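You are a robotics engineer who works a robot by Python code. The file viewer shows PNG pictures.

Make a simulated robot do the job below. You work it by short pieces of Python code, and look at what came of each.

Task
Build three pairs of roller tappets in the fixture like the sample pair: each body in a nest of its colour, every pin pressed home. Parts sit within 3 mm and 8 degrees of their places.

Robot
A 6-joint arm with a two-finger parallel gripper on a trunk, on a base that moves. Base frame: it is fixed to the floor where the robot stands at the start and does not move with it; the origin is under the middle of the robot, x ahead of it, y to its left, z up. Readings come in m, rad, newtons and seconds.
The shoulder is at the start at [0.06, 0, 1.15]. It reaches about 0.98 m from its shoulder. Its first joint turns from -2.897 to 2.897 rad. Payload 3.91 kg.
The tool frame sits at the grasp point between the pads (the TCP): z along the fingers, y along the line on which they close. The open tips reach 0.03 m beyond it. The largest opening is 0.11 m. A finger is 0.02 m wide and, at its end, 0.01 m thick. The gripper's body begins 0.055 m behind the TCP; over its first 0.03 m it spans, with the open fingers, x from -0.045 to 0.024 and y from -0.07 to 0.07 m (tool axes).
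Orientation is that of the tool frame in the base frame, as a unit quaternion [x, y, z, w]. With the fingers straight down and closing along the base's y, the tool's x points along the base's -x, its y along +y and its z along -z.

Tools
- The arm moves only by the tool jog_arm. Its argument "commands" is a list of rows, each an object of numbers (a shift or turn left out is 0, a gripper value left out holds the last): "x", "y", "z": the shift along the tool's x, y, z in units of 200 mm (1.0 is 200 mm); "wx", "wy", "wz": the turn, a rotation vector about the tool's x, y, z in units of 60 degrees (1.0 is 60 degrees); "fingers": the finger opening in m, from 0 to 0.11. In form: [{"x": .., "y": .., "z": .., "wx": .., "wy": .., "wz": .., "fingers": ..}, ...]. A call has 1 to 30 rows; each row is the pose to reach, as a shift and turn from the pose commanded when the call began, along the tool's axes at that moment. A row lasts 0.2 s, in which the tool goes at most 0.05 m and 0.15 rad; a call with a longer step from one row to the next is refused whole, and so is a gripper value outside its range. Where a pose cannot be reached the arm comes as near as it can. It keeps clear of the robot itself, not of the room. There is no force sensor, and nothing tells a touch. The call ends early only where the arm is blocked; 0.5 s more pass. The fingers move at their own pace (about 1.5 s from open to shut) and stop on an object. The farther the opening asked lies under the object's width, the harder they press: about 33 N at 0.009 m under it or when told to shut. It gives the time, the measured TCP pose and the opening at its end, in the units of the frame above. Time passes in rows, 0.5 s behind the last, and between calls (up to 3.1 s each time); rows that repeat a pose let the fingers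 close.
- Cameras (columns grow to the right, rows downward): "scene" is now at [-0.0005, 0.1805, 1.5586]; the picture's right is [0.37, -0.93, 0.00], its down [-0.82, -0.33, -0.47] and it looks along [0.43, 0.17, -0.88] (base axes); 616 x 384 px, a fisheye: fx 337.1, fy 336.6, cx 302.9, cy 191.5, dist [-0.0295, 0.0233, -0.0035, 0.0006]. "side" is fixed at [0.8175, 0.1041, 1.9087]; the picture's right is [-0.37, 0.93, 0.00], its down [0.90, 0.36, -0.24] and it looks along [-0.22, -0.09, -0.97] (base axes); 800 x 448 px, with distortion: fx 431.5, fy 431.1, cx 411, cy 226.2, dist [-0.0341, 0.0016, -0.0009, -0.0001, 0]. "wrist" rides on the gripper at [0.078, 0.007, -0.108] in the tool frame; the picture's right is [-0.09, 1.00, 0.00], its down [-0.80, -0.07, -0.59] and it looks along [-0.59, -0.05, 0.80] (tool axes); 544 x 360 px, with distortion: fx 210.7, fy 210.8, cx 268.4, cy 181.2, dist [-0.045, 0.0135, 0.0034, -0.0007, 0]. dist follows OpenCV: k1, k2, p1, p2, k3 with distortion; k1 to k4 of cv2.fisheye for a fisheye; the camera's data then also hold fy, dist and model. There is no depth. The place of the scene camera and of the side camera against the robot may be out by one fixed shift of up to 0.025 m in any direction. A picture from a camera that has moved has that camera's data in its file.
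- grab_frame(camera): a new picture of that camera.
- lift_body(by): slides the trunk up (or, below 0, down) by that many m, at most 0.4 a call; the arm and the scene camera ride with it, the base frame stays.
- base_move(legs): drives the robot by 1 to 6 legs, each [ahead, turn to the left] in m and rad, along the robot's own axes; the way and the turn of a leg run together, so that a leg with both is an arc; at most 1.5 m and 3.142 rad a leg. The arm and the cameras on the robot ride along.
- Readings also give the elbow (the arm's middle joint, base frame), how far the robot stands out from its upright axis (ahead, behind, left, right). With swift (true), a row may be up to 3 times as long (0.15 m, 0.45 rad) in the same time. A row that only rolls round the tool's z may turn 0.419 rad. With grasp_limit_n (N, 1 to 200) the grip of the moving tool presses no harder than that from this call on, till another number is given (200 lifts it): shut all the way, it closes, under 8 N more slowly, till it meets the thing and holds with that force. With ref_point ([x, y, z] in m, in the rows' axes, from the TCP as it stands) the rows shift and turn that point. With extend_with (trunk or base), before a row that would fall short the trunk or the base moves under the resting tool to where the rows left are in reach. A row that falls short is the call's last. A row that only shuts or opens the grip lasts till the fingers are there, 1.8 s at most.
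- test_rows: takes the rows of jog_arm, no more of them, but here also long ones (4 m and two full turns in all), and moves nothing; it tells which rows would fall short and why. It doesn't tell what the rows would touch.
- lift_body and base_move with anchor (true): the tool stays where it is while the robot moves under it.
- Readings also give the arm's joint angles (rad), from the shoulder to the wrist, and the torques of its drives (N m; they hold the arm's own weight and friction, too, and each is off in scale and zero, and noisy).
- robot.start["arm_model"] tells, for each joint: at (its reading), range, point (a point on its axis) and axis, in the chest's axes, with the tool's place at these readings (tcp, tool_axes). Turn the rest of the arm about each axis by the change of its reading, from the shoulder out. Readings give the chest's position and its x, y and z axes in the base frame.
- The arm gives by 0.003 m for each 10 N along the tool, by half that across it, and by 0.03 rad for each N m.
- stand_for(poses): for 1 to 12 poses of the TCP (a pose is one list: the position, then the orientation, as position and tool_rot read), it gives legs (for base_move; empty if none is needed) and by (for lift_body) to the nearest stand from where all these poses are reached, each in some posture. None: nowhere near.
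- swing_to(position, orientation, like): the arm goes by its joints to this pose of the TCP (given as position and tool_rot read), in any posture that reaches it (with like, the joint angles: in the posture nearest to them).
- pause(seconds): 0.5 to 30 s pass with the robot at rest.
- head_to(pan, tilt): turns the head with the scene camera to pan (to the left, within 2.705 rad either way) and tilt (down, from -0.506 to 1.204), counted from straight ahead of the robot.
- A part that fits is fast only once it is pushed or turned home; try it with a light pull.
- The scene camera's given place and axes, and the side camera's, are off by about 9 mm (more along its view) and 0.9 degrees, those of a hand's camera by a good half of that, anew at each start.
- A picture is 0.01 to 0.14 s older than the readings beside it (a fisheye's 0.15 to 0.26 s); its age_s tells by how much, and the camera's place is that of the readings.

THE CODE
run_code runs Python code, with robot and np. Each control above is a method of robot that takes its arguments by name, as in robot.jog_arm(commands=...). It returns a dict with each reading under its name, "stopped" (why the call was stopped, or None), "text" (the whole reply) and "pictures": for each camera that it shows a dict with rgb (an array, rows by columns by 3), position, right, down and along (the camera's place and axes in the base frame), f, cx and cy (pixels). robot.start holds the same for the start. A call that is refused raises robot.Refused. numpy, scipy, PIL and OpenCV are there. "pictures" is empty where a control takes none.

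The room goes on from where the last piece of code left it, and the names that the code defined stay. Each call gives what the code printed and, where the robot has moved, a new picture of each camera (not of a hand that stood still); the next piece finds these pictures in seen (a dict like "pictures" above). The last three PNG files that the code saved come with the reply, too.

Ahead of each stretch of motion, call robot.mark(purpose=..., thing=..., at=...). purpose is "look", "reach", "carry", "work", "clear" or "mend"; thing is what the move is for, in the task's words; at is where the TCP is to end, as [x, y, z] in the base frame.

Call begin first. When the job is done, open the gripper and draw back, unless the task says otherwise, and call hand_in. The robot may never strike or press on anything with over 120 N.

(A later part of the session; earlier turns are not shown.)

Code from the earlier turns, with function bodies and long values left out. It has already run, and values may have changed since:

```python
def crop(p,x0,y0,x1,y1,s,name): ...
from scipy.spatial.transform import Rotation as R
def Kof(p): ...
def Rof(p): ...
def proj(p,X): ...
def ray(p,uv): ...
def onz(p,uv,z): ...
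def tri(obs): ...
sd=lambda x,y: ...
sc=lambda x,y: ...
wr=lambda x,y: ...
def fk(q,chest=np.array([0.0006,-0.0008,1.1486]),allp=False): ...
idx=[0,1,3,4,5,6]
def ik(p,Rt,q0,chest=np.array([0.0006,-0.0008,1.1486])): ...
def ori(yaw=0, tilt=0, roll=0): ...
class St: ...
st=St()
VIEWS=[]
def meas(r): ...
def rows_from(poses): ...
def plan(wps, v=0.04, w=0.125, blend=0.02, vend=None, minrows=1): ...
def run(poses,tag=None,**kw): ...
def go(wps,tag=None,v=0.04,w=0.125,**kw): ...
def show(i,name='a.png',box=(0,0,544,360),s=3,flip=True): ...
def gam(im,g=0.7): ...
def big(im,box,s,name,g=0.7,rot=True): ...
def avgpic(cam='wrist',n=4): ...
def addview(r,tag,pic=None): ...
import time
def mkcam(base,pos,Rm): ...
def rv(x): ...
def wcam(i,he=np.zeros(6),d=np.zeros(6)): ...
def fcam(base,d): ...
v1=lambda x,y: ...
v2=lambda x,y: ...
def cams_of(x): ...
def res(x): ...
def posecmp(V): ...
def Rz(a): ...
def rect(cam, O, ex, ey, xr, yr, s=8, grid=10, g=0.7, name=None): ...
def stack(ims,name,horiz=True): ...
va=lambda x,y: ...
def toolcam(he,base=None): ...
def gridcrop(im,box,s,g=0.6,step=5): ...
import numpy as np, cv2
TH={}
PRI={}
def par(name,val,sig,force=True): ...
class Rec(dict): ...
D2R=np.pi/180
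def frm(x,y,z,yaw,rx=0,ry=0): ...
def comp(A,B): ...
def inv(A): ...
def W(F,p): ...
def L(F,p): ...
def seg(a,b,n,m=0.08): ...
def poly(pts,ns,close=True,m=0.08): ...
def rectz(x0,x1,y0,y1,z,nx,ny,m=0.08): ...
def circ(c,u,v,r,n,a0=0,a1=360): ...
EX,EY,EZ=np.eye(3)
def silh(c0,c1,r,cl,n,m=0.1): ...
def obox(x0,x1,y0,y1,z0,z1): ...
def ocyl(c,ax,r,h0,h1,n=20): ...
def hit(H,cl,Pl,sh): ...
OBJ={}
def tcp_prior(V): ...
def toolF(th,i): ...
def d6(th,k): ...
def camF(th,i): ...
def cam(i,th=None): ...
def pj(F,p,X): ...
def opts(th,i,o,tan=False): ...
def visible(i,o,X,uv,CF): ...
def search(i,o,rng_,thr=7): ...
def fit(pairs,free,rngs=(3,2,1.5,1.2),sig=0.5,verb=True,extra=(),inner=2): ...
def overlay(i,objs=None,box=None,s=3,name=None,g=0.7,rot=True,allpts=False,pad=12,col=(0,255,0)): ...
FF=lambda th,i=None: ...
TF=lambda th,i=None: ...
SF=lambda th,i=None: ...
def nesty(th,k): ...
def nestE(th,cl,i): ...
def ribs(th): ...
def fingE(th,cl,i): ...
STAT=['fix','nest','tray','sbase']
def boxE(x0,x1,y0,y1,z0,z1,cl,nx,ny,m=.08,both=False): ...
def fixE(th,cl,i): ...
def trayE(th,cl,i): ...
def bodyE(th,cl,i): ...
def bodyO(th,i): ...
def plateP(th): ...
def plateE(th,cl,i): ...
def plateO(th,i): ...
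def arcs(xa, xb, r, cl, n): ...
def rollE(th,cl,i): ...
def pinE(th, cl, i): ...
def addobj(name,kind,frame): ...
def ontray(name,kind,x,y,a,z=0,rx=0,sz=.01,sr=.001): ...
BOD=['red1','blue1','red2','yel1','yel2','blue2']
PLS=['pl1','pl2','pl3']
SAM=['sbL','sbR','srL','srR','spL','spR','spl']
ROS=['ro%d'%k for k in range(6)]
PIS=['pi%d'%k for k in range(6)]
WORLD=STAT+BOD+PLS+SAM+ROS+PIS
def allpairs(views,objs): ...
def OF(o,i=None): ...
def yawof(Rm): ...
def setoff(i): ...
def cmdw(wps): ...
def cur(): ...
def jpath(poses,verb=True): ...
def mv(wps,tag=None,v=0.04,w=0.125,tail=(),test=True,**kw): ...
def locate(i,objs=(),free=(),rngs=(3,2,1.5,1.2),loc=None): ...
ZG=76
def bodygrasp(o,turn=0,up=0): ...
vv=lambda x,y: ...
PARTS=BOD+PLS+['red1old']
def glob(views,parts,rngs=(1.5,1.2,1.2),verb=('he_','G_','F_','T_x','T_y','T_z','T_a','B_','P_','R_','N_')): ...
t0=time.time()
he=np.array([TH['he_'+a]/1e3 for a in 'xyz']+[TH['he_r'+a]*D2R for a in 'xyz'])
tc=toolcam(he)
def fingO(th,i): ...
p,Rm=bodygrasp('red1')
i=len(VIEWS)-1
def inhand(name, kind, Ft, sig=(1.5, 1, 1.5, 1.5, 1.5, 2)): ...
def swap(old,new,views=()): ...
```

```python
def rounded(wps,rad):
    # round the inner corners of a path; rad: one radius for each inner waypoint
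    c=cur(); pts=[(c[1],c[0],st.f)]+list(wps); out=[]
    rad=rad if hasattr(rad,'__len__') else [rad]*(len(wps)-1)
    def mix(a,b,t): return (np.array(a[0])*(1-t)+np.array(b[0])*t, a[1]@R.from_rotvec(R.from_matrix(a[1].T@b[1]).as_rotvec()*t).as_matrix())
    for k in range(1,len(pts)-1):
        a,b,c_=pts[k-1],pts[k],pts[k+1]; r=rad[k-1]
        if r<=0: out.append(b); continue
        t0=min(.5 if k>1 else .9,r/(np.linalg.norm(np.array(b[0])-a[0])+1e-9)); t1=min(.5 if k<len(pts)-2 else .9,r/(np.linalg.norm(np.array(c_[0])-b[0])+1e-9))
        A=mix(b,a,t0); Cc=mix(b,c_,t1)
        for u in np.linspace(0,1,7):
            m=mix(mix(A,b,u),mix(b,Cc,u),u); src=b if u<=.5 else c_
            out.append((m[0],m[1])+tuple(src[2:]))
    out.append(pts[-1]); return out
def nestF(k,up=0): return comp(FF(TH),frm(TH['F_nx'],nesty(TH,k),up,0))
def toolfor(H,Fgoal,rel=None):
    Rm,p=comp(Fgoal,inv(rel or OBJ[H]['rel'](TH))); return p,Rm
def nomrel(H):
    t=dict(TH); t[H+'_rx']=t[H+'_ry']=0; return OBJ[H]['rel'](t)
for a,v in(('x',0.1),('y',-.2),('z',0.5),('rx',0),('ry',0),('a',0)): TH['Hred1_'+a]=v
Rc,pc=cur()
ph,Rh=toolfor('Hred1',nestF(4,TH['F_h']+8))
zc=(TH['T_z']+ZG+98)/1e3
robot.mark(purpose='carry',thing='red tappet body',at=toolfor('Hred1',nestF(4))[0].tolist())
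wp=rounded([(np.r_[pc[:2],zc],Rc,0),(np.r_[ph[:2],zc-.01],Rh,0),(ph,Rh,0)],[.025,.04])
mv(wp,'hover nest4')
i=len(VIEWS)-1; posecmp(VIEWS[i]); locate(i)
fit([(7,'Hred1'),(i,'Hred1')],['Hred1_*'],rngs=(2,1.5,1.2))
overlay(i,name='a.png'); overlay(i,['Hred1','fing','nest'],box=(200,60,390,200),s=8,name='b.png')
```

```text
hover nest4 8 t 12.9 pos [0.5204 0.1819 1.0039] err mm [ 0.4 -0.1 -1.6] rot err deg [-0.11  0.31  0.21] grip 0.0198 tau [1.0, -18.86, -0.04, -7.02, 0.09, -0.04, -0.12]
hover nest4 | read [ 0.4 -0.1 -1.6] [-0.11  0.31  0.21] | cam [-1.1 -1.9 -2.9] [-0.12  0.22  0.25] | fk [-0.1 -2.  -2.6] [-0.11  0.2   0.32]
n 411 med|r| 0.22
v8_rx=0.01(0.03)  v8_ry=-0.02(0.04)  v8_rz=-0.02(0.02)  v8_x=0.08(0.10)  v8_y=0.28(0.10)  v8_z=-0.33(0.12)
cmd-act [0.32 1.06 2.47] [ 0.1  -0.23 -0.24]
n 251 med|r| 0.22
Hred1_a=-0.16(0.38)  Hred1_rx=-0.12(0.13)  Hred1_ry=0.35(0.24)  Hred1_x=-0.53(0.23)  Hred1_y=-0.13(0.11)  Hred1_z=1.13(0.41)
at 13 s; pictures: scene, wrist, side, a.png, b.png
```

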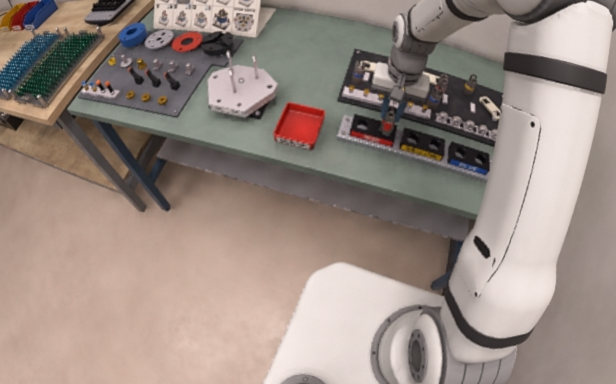

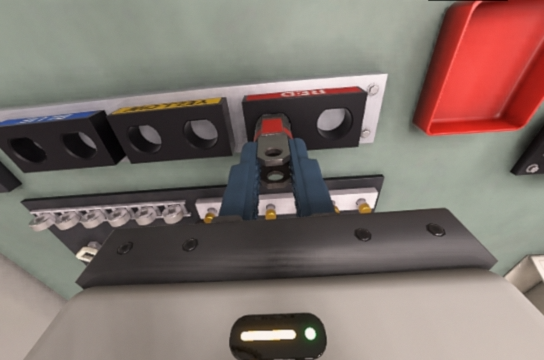

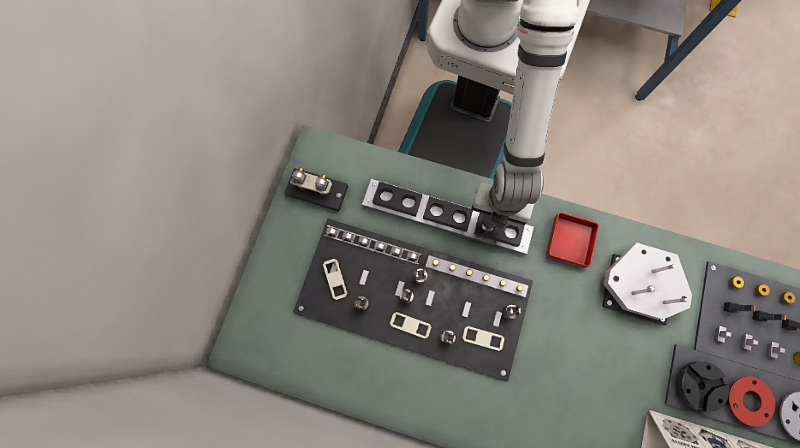

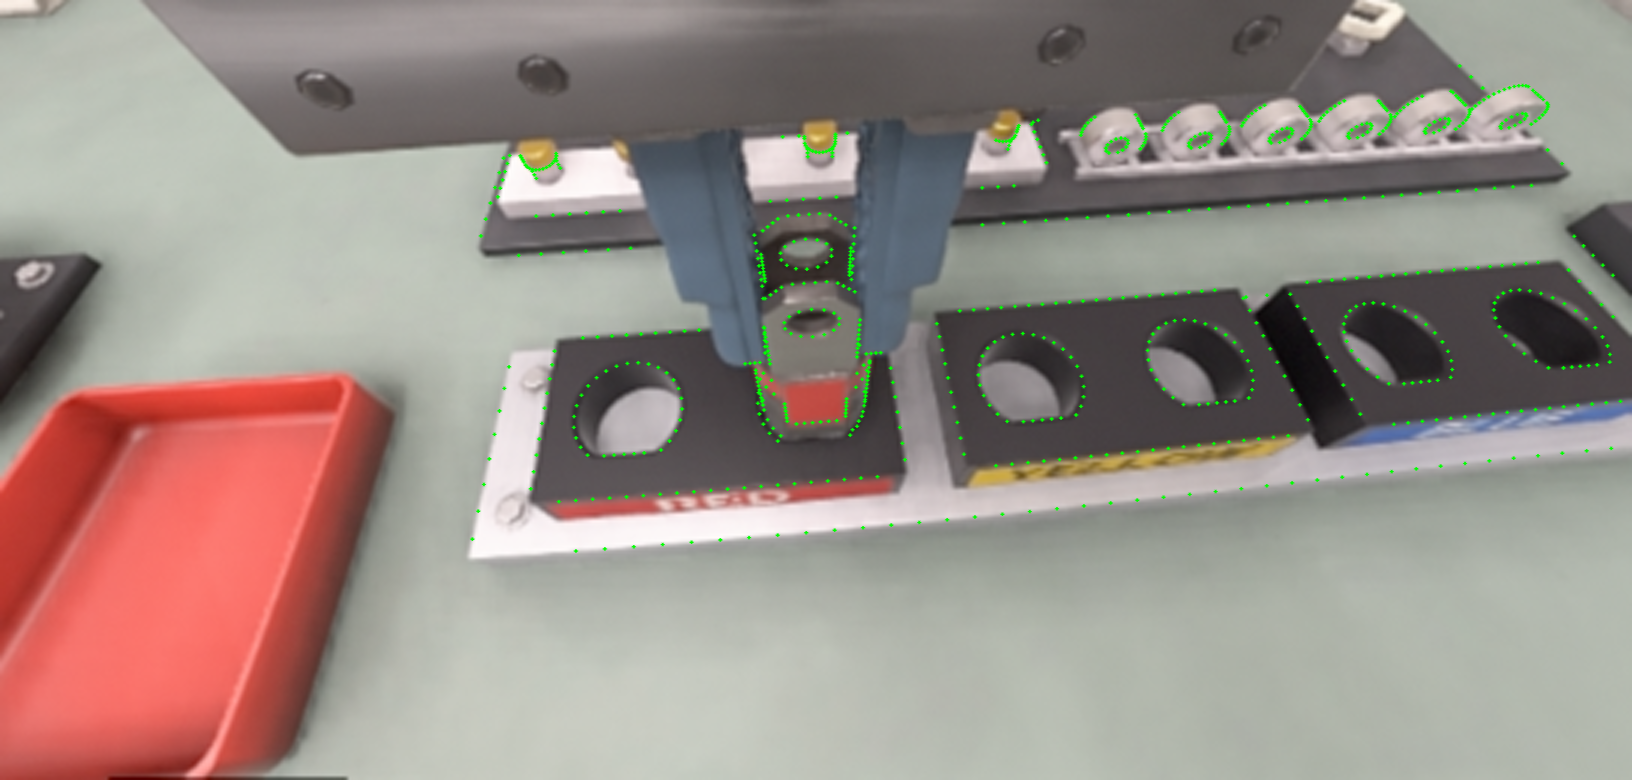

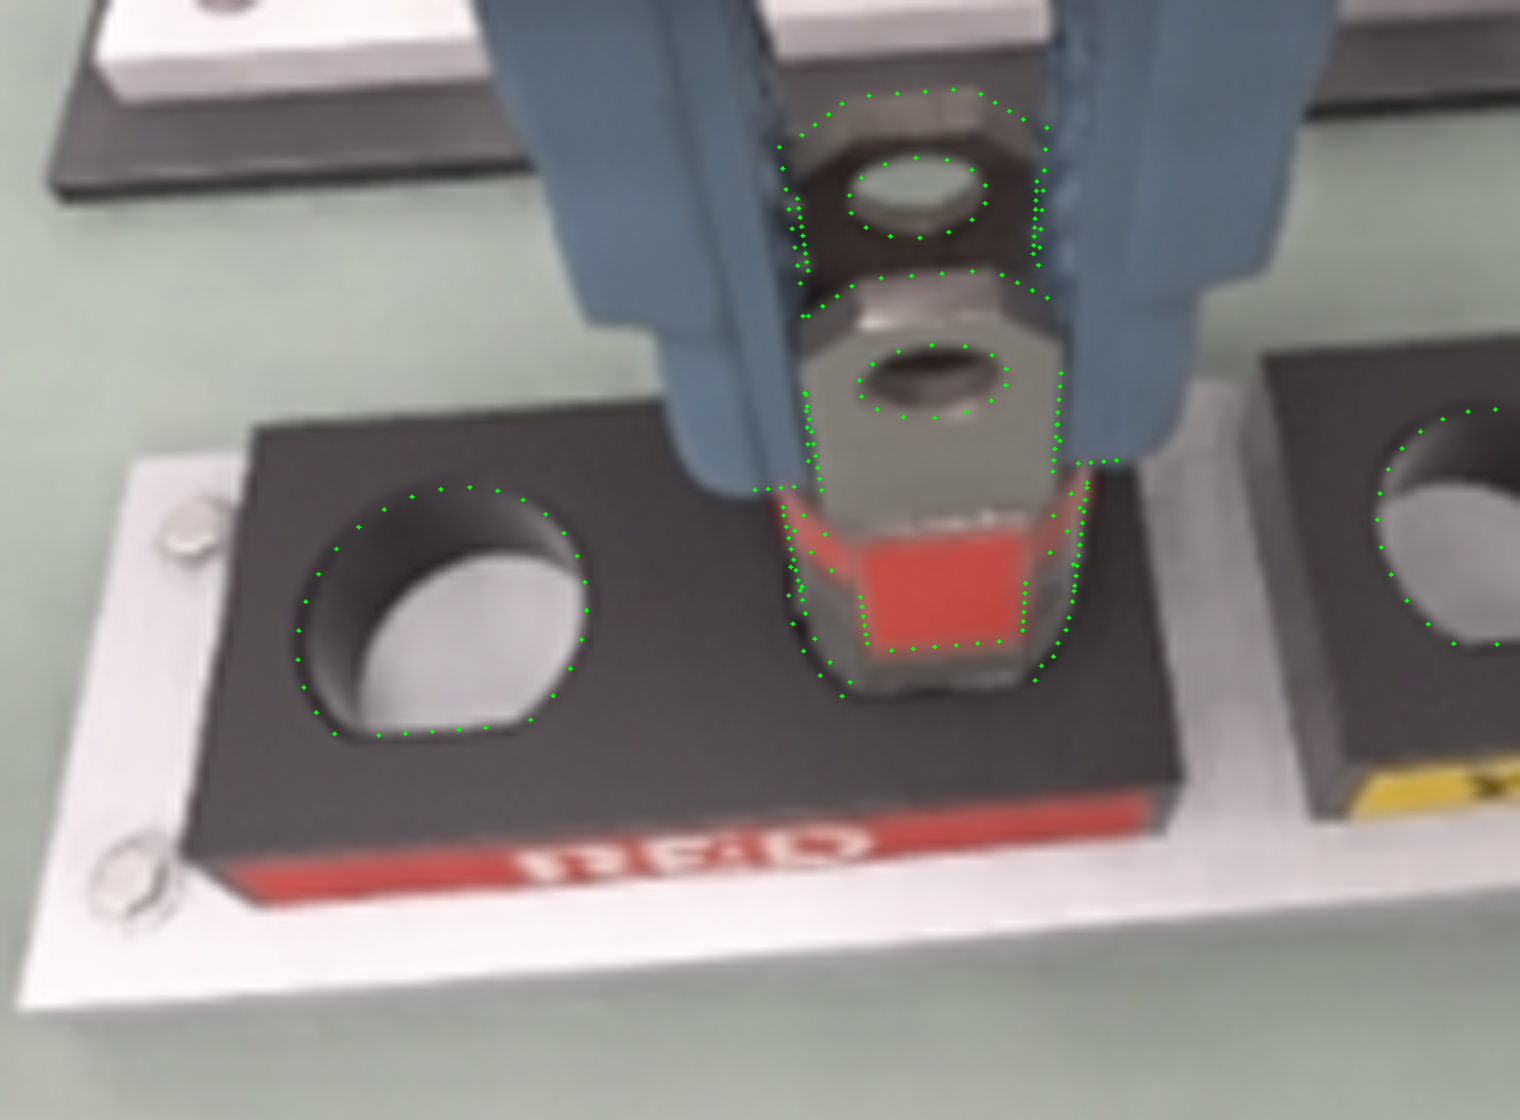

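```python
par('F_rb',15.8,1); par('F_fb',13.5,1); par('F_c',1,.5); par('F_nx',0,.5); par('F_zb',0,.5)
def nestE(th,cl,i):
    E=[]
    for k in range(6):
        y=nesty(th,k)
        for z in(th['F_zb'],th['F_h']-th['F_c']):
            E+=[circ((th['F_nx'],y,z),EX,EY,th['F_rb'],24,-145,145),seg((th['F_nx']-th['F_fb'],y-7,z),(th['F_nx']-th['F_fb'],y+7,z),5)]
    return np.vstack(E)
def nestV(i,X,CF):
    F=FF(TH); Pl=L(F,X); cl=L(F,CF[1]); zo=np.where(Pl[:,2]<10,TH['F_h']-TH['F_c'],0)
    Q=cl+(Pl-cl)*((zo-cl[2])/(Pl[:,2]-cl[2]))[:,None]; y=np.repeat([nesty(TH,k) for k in range(6)],58)
    return (np.hypot(Q[:,0]-TH['F_nx'],Q[:,1]-y)<TH['F_rb']-2.5)&(Q[:,0]-TH['F_nx']>-TH['F_fb']+2.5)
OBJ['nest']['edges']=nestE; OBJ['nest']['vis']=nestV; OBJ['nest']['skip']=['fix']
def visible(i,o,X,uv,CF):
    H,Wd=VIEWS[i]['pic']['rgb'].shape[:2]
    ok=(uv[:,0]>3)&(uv[:,0]<Wd-4)&(uv[:,1]>4)&(uv[:,1]<H-4)&(((X-CF[1])@CF[0])[:,2]>0.02)
    if not VIEWS[i].get('fixed'): ok&=~((uv[:,1]>221-(uv[:,0]-175)*0.066)&(uv[:,0]>60)&(uv[:,0]<505)|(uv[:,1]>255))
    if 'vis' in OBJ[o]: ok&=OBJ[o]['vis'](i,X,CF)
    for n in VIEWS[i]['objs']:
        if n in OBJ[o].get('skip',()) or not ok.any(): continue
        O=OBJ[n]; F=O['frame'](TH,i); cl=L(F,CF[1]); jj=np.where(ok)[0]; Pl=L(F,X[jj])
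        for Hh in O['occ'](TH,i):
            ok[jj]&=~hit(Hh,cl,Pl,0.35 if n==o else O.get('grow',0.1))
    return ok
PARTS+=['Hred1']
t0=time.time(); glob(list(range(9)),PARTS,verb=('he_','G_','F_','T_x','T_y','T_z','T_a','B_','Hred','v8_')); print(time.time()-t0)
setoff(8)
def relto(H,i,Fg):
    Rm,p=comp(inv(Fg),OF(H,i)); return np.round(p*1e3,2),np.round(np.degrees(R.from_matrix(Rm).as_rotvec()),2)
print(relto('Hred1',8,nestF(4)))
overlay(8,['Hred1','fing','nest'],box=(170,60,390,200),s=7,name='b.png')
```

```text
n 9408 med|r| 0.17
B_b0=30.71(0.17)  B_b1=39.19(0.18)  B_fl=13.05(0.11)  B_hr=5.43(0.06)  B_hs=41.07(0.21)  B_nx=10.70(0.05)  B_ny=9.92(0.04)  B_r=15.18(0.04)  B_sl=6.63(0.05)  B_t0=13.63(0.31)  B_tw=7.76(0.08)  B_ty=4.78(0.17)  B_zc=67.64(0.23)  B_zf=51.00(3.00)  B_zp=64.19(0.17)  B_zt=73.06(0.17)  F_a=5.09(0.05)  F_bl=53.88(0.07)  F_bp=125.13(0.12)  F_bw=25.94(0.04)  F_c=1.09(0.18)  F_fb=13.15(0.17)  F_h=23.77(0.12)  F_np=28.04(0.04)  F_nx=0.24(0.09)  F_pl=204.89(0.20)  F_pw=34.78(0.07)  F_rb=15.68(0.09)  F_x=529.79(0.23)  F_y=84.54(0.22)  F_z=897.38(0.49)  F_zb=1.78(0.20)  G_gap=0.91(0.12)  G_tip=29.75(0.42)  G_w=9.67(0.08)  Hred1_a=0.07(0.37)  Hred1_rx=-0.16(0.13)  Hred1_ry=0.32(0.25)  Hred1_x=-0.31(0.30)  Hred1_y=-0.14(0.12)  Hred1_z=0.75(0.57)  T_a=5.04(0.05)  T_x=662.20(0.23)  T_x0=-40.84(0.08)  T_x1=194.25(0.25)  T_y=76.07(0.23)  T_z=887.02(0.49)  he_rx=-0.02(0.03)  he_ry=-0.03(0.04)  he_rz=-0.01(0.05)  he_x=-5.31(0.19)  he_y=-3.32(0.12)  he_z=4.96(0.46)  v8_rx=-0.00(0.04)  v8_ry=0.04(0.05)  v8_rz=0.02(0.03)  v8_x=-0.16(0.25)  v8_y=0.13(0.27)  v8_z=-0.23(0.20)
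18.342204809188843
(array([-2.88, -0.63, 30.52]), array([-0.26,  0.76,  0.32]))
at 13 s; pictures: b.png
```

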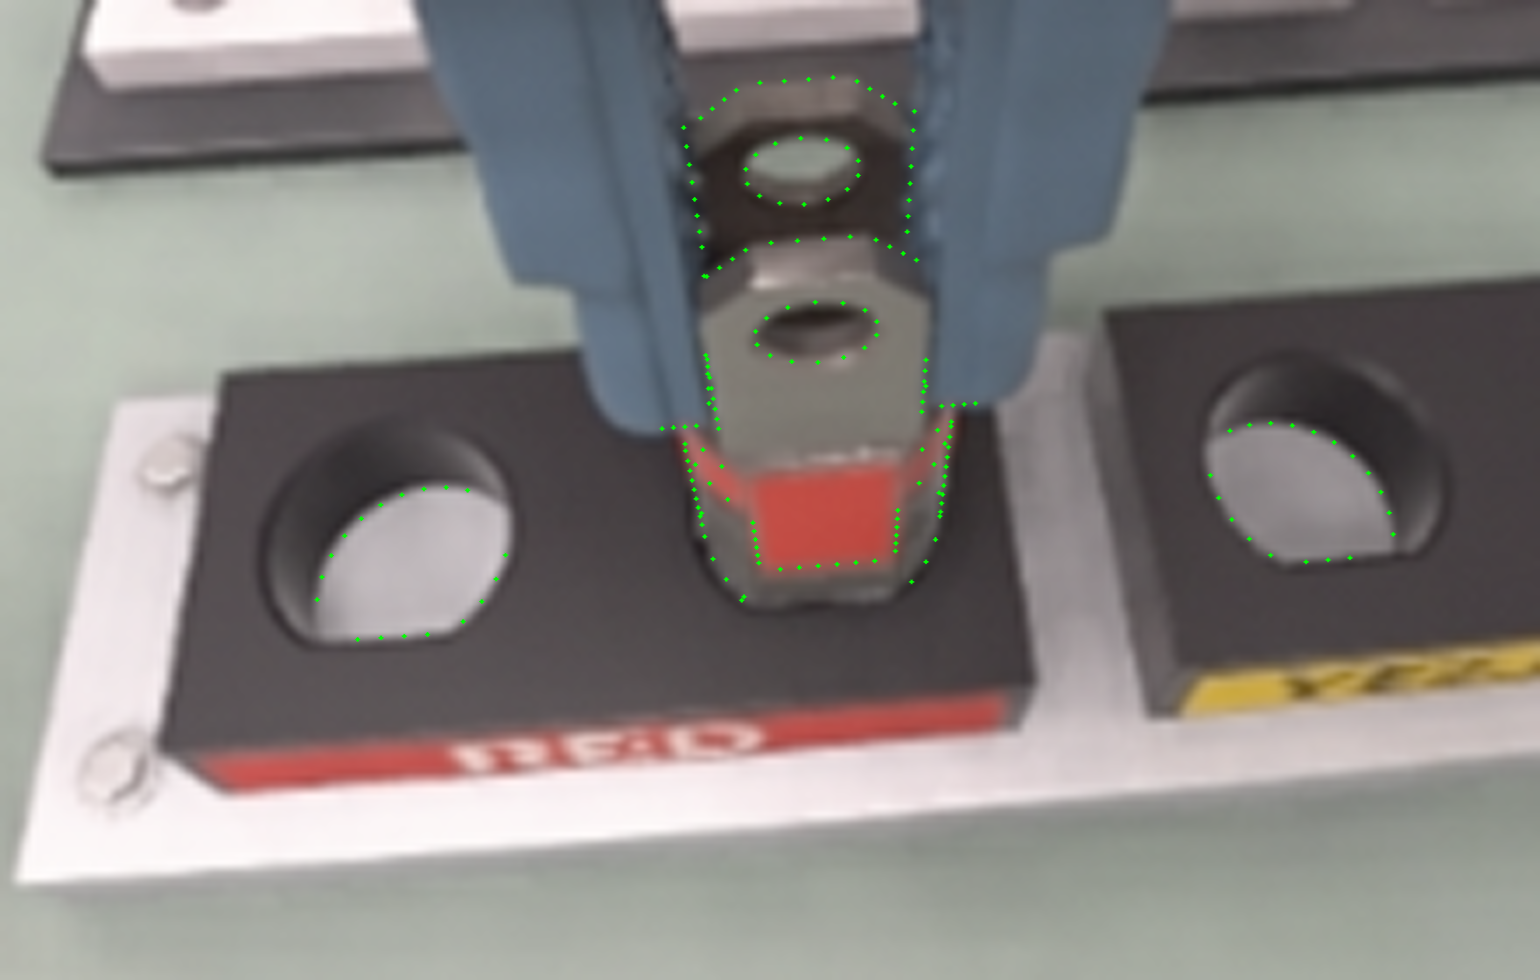

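```python
def place_pose(H,k,up): return toolfor(H,nestF(k,up))
a1=place_pose('Hred1',4,TH['F_h']+4); a2=place_pose('Hred1',4,TH['F_h']-5)
mv([(a1[0],a1[1],0,.004),(a2[0],a2[1],0,.006)],'start nest4')
i=len(VIEWS)-1; posecmp(VIEWS[i]); locate(i)
print(relto('Hred1',i,nestF(4)))
overlay(i,['Hred1','fing','nest'],box=(170,60,390,200),s=7,name='b.png')
```

```text
start nest4 9 t 14.1 pos [0.5227 0.1817 0.9943] err mm [ 0.8 -0.7  0.5] rot err deg [-0.16  0.02  0.07] grip 0.0198 tau [0.88, -17.81, 0.1, -6.54, 0.17, -0.45, -0.07]
start nest4 | read [ 0.8 -0.7  0.5] [-0.16  0.02  0.07] | cam [-0.9 -1.4  0.1] [-0.29  0.05  0.07] | fk [ 0.6 -0.6 -0. ] [-0.14  0.    0.16]
n 335 med|r| 0.11
v9_rx=0.03(0.03)  v9_ry=0.05(0.04)  v9_rz=-0.01(0.02)  v9_x=-0.47(0.09)  v9_y=0.66(0.10)  v9_z=-0.25(0.10)
cmd-act [ 0.44  0.3  -0.18] [ 0.17 -0.08 -0.09]
(array([ 0.47,  0.81, 21.32]), array([-0.07, -0.21, -0.19]))
at 14 s; pictures: scene, wrist, side, b.png
```

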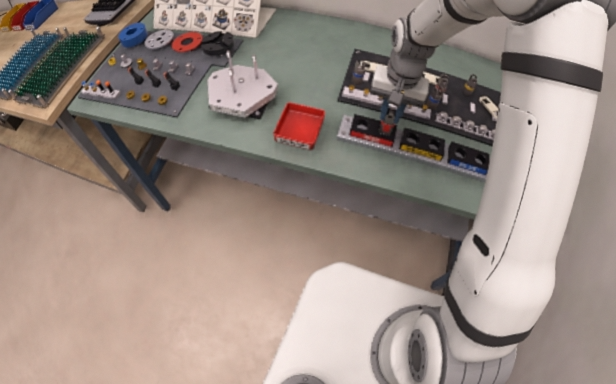

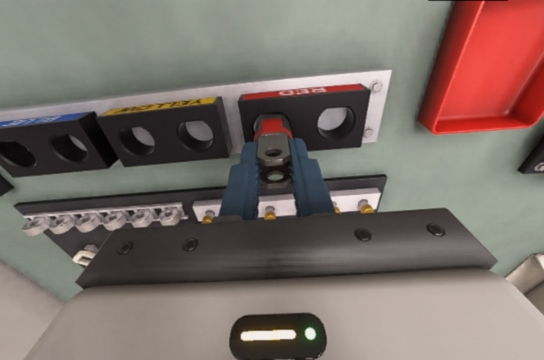

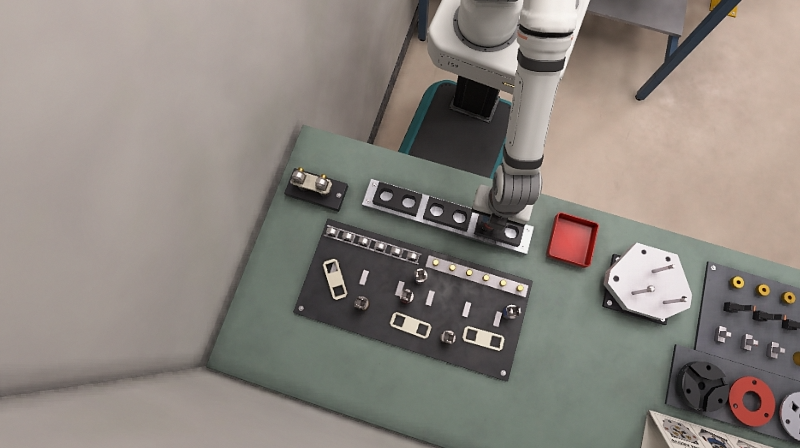

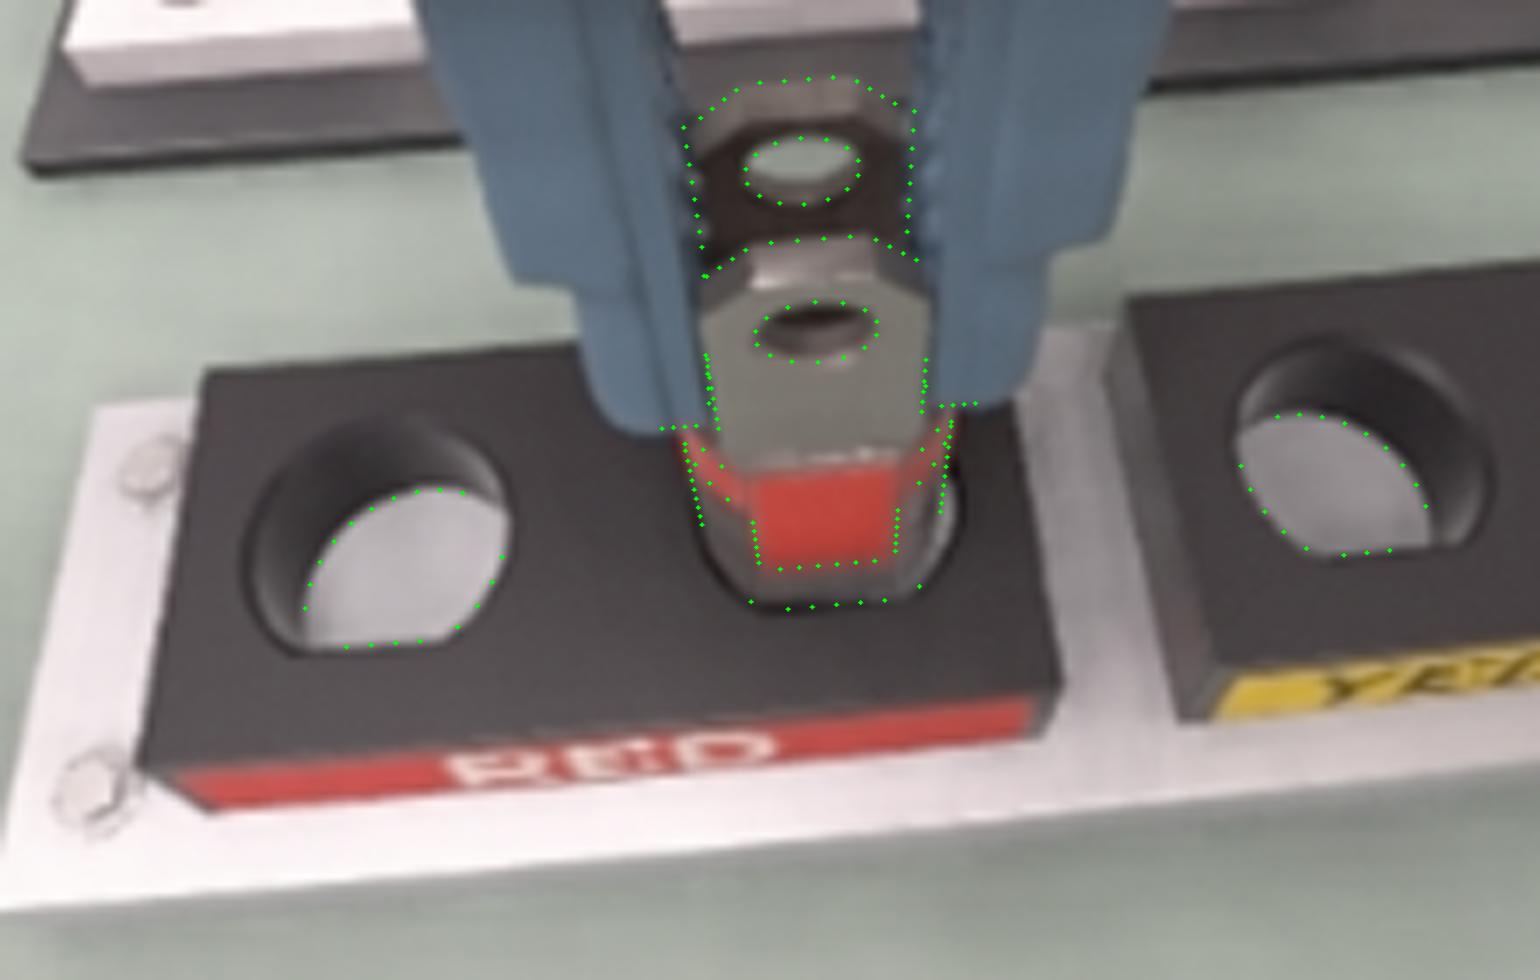

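```python
LOG=[]
_run=run
def run(poses,tag=None,**kw):
    prev=(st.p.copy(),st.R.copy()); r=_run(poses,tag,**kw)
    if tag: VIEWS[-1]['path']=[prev]+[(a[0],a[1]) for a in poses]
    return r
def jerr(i):
    V=VIEWS[i]; Rm,p=toolF(TH,i); qa,_=ik(p,Rm,V['q']); qc,_=ik(V['cp'],V['cR'],V['q'])
    return (qa-qc)[idx]*1e3,(np.array(V['q'])-qc)[idx]*1e3,qc[idx]
pq=None
for i in (0,1,2,5,6,7,8,9):
    e,e2,qc=jerr(i); print(i,np.round(e,1),np.round(e2,1),'dq',np.round(qc-pq,3) if pq is not None else ''); pq=qc
st.dp=np.array([.0003,.0004,0.0]); st.dR=R.from_rotvec(np.radians([.1,-.05,-.05])).as_matrix()
a=place_pose('Hred1',4,0.5)
mv([(a[0],a[1],0,.008)],'seat nest4')
i=len(VIEWS)-1; posecmp(VIEWS[i]); locate(i)
print(relto('Hred1',i,nestF(4))); print(jerr(i))
overlay(i,['Hred1','fing','nest'],box=(170,60,390,200),s=7,name='b.png')
```

```text
0 [ 0.9  1.  -1.2 -0.5  0.9 -1. ] [ 2.2  1.3  1.5  0.  -2.4 -2.2] dq 
1 [  3.7   6.5  -2.1  18.2  -4.7 -21.1] [  1.7  10.3  -4.4  23.8  -6.4 -26.7] dq [-0.241  0.331  0.06   0.831 -0.848 -0.377]
2 [ 2.7 -2.7  4.3 -3.3 -0.6 -1.3] [ 3.5  0.8  0.5 -3.   0.1 -0.7] dq [-0.44   0.203 -0.471 -0.831  0.725  0.988]
5 [ 1.5  3.3 -6.5  2.8  5.8 -4.3] [ 2.6  5.5 -8.9  2.   6.1 -4.9] dq [ 0.017  0.26  -0.315  0.003  0.053 -1.104]
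6 [-0.5  3.  -6.4 -3.1  2.7 -2.6] [ 0.7  5.1 -9.7 -1.8  4.  -2.8] dq [ 0.011  0.129 -0.257 -0.004  0.128  0.091]
7 [ 0.4  1.2 -0.5  1.5 -2.1  0.9] [ 0.3  3.2 -4.6  1.1 -0.6  0.2] dq [ 0.001  0.051  0.015  0.005 -0.063 -0.012]
8 [ 1.9  4.5  0.5 -0.   0.3 -6.7] [ 3.5  4.7  1.  -0.7 -1.7 -8.5] dq [-0.388 -0.469  0.799 -0.003 -0.329  1.365]
9 [-0.7 -0.4  0.1 -3.7  2.6  2. ] [ 0.7  0.9 -1.7 -3.6  1.7 -0.7] dq [ 0.001  0.02   0.008  0.001 -0.041  0.004]
seat nest4 10 t 15.7 pos [0.5214 0.1811 0.9733] err mm [-0.2 -0.5  0.2] rot err deg [-0.14 -0.21 -0.15] grip 0.0198 tau [0.53, -19.88, -0.31, -6.26, -0.01, -0.15, -0.04]
seat nest4 | read [-0.2 -0.5  0.2] [-0.14 -0.21 -0.15] | cam [-0.  -0.8  0.6] [-0.11 -0.26 -0.13] | fk [ 0.3 -1.1 -0.4] [-0.   -0.19 -0.14]
n 303 med|r| 0.11
v10_rx=0.04(0.03)  v10_ry=0.03(0.04)  v10_rz=0.00(0.02)  v10_x=-0.18(0.08)  v10_y=-0.15(0.09)  v10_z=-0.66(0.10)
cmd-act [0.3  0.99 0.29] [0.04 0.19 0.14]
(array([ 0.27, -0.54,  0.21]), array([ 0.04, -0.24, -0.19]))
(array([ 0.8503, -1.4255,  4.1556, -3.3739, -5.5427,  4.3335]), array([ 1.8469, -0.4965,  2.629 , -2.1372, -5.1451,  2.2788]), array([-0.3758,  0.5865,  1.9504,  0.0041,  0.5971,  0.2857]))
at 16 s; pictures: scene, wrist, side, b.png
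```

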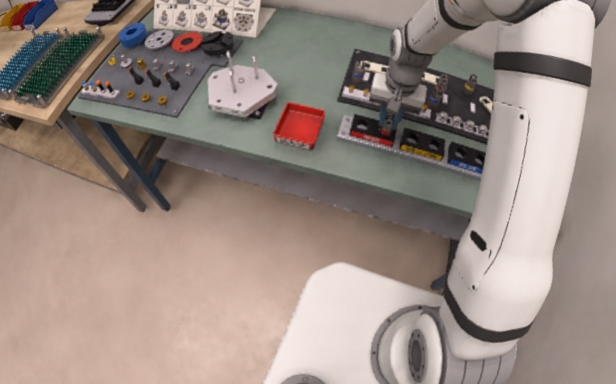

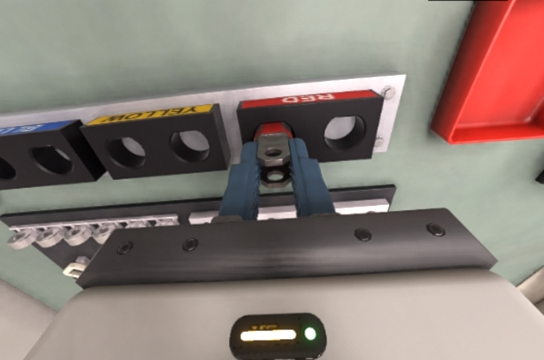

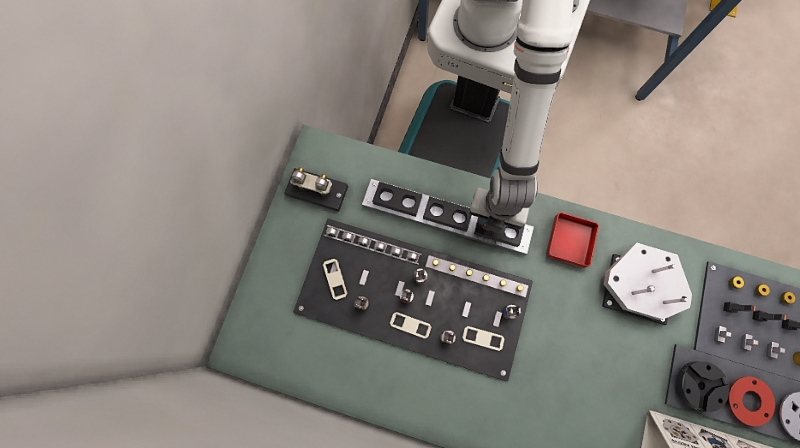

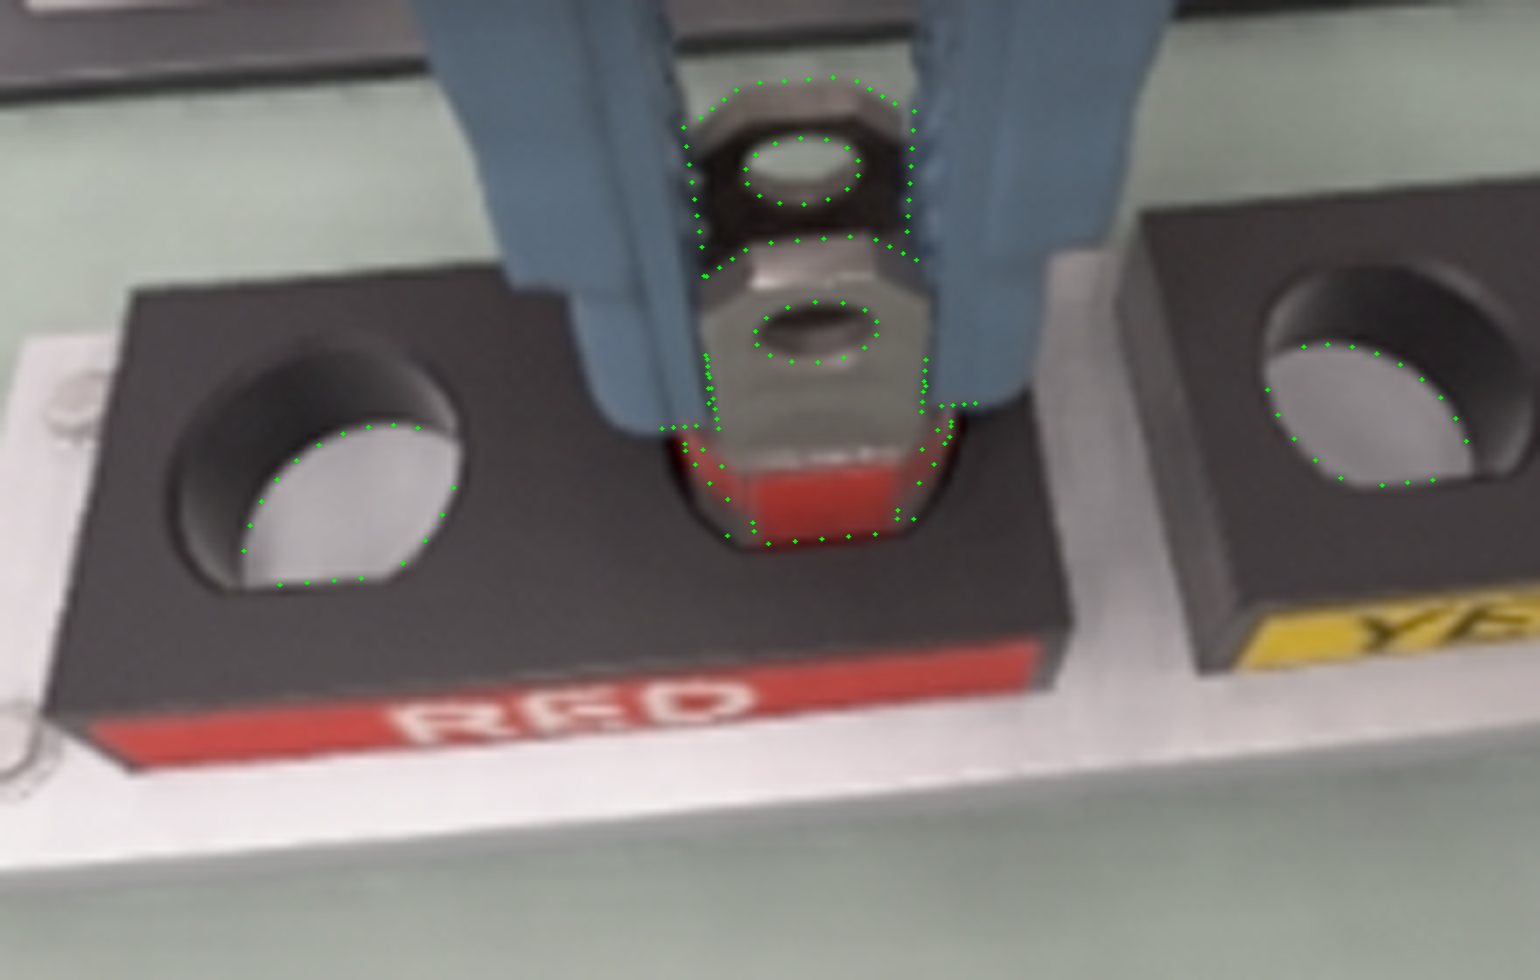

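```python
BIAS=np.array([0.0,0.0005,0.0002])
def nominal(): st.dp=BIAS.copy(); st.dR=np.eye(3)
def innest(name,k):
    for a,s_ in zip(('x','y','z','rx','ry','a'),(.6,.6,1,.5,.5,2)): par(name+'_'+a,0,s_)
    addobj(name,'body',lambda th,i=None:comp(FF(th),frm(th['F_nx']+th[name+'_x'],nesty(th,k)+th[name+'_y'],th[name+'_z'],th[name+'_a'],th[name+'_rx'],th[name+'_ry'])))
def release(f,down=0.0):
    pl=[]
    if down: pl.append((st.p-[0,0,down],st.R,st.f))
    pl.append((st.p-[0,0,down],st.R,f)); return pl
def mv(wps,tag=None,v=0.04,w=0.14,tail=(),test=True,head=(),**kw):
    head=list(head); keep=(st.p,st.R,st.f)
    if head: st.p,st.R,st.f=head[-1]
    pl=plan(cmdw(wps),v,w); st.p,st.R,st.f=keep
    pl=head+pl+[(pl[-1][0],pl[-1][1],f) for f in tail]
    if len(pl)>30: print('long path',len(pl))
    if test:
        t=robot.test_rows(commands=rows_from(pl[:30]))['text']
        if 'every row is in reach' not in t: print(t); raise RuntimeError('not in reach')
    r=run(pl,tag,**kw)
    if tag: VIEWS[-1]['objs']=list(WORLD)+['fing']
    return r
def leave(f,down,up,thing):
    # open, then the upward stroke is the first leg of the next reach
    Rc,pc=cur(); robot.mark(purpose='clear',thing=thing,at=(pc+[0,0,up]).tolist())
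    run(release(f,down))
    return (pc+[0,0,up],Rc,f)
def hoverbody(o,turn,first,f=.036,thing='tappet body'):
    p,Rm=bodygrasp(o,turn,40)
    robot.mark(purpose='reach',thing=thing,at=bodygrasp(o,turn)[0].tolist())
    nominal(); wp=rounded([first,(np.r_[p[:2],first[0][2]],Rm,f),(p,Rm,f)],[.014,.02])
    mv(wp,'hover '+o); i=len(VIEWS)-1; locate(i)
    old=[TH[o+k] for k in('_x','_y','_a')]
    for k,v in zip(('_x','_y','_a'),old): PRI[o+k]=(v,3)
    fit([(i,o)],[o+'_x',o+'_y',o+'_a'],rngs=(3,2,1.5,1.2)); print('moved by',np.round(np.array([TH[o+k] for k in('_x','_y','_a')])-old,1))
    overlay(i,name='a.png'); overlay(i,[o,'fing'],box=(215,85,335,190),s=8,name='b.png')
innest('n4',4); swap('Hred1','n4')
first=leave(.034,.001,.058,'red tappet body')
hoverbody('blue2',0,first,thing='blue tappet body')
```

```text
None None t 16.6 pos [0.5217 0.1809 0.9716] err mm [ 0.1 -0.7 -0.5] rot err deg [-0.14 -0.21 -0.15] grip 0.0339 tau [0.61, -18.65, -0.19, -5.66, 0.12, -0.23, -0.13]
hover blue2 11 t 20.5 pos [0.6882 0.2986 1.0029] err mm [-1.5  0.5 -0.3] rot err deg [-0.23  0.28  0.14] grip 0.0358 tau [0.74, -26.46, 0.1, -7.66, 0.04, -0.24, -0.09]
n 163 med|r| 0.11
v11_rx=0.01(0.05)  v11_ry=0.01(0.04)  v11_rz=-0.03(0.03)  v11_x=-0.45(0.14)  v11_y=0.17(0.14)  v11_z=-0.17(0.12)
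cmd-act [ 1.42 -0.33  0.39] [ 0.12 -0.23 -0.1 ]
n 141 med|r| 0.20
blue2_a=111.09(0.47)  blue2_x=46.85(0.07)  blue2_y=218.16(0.09)
moved by [ 0.  -0.1  0.1]
at 20 s; pictures: scene, wrist, side, a.png, b.png
```

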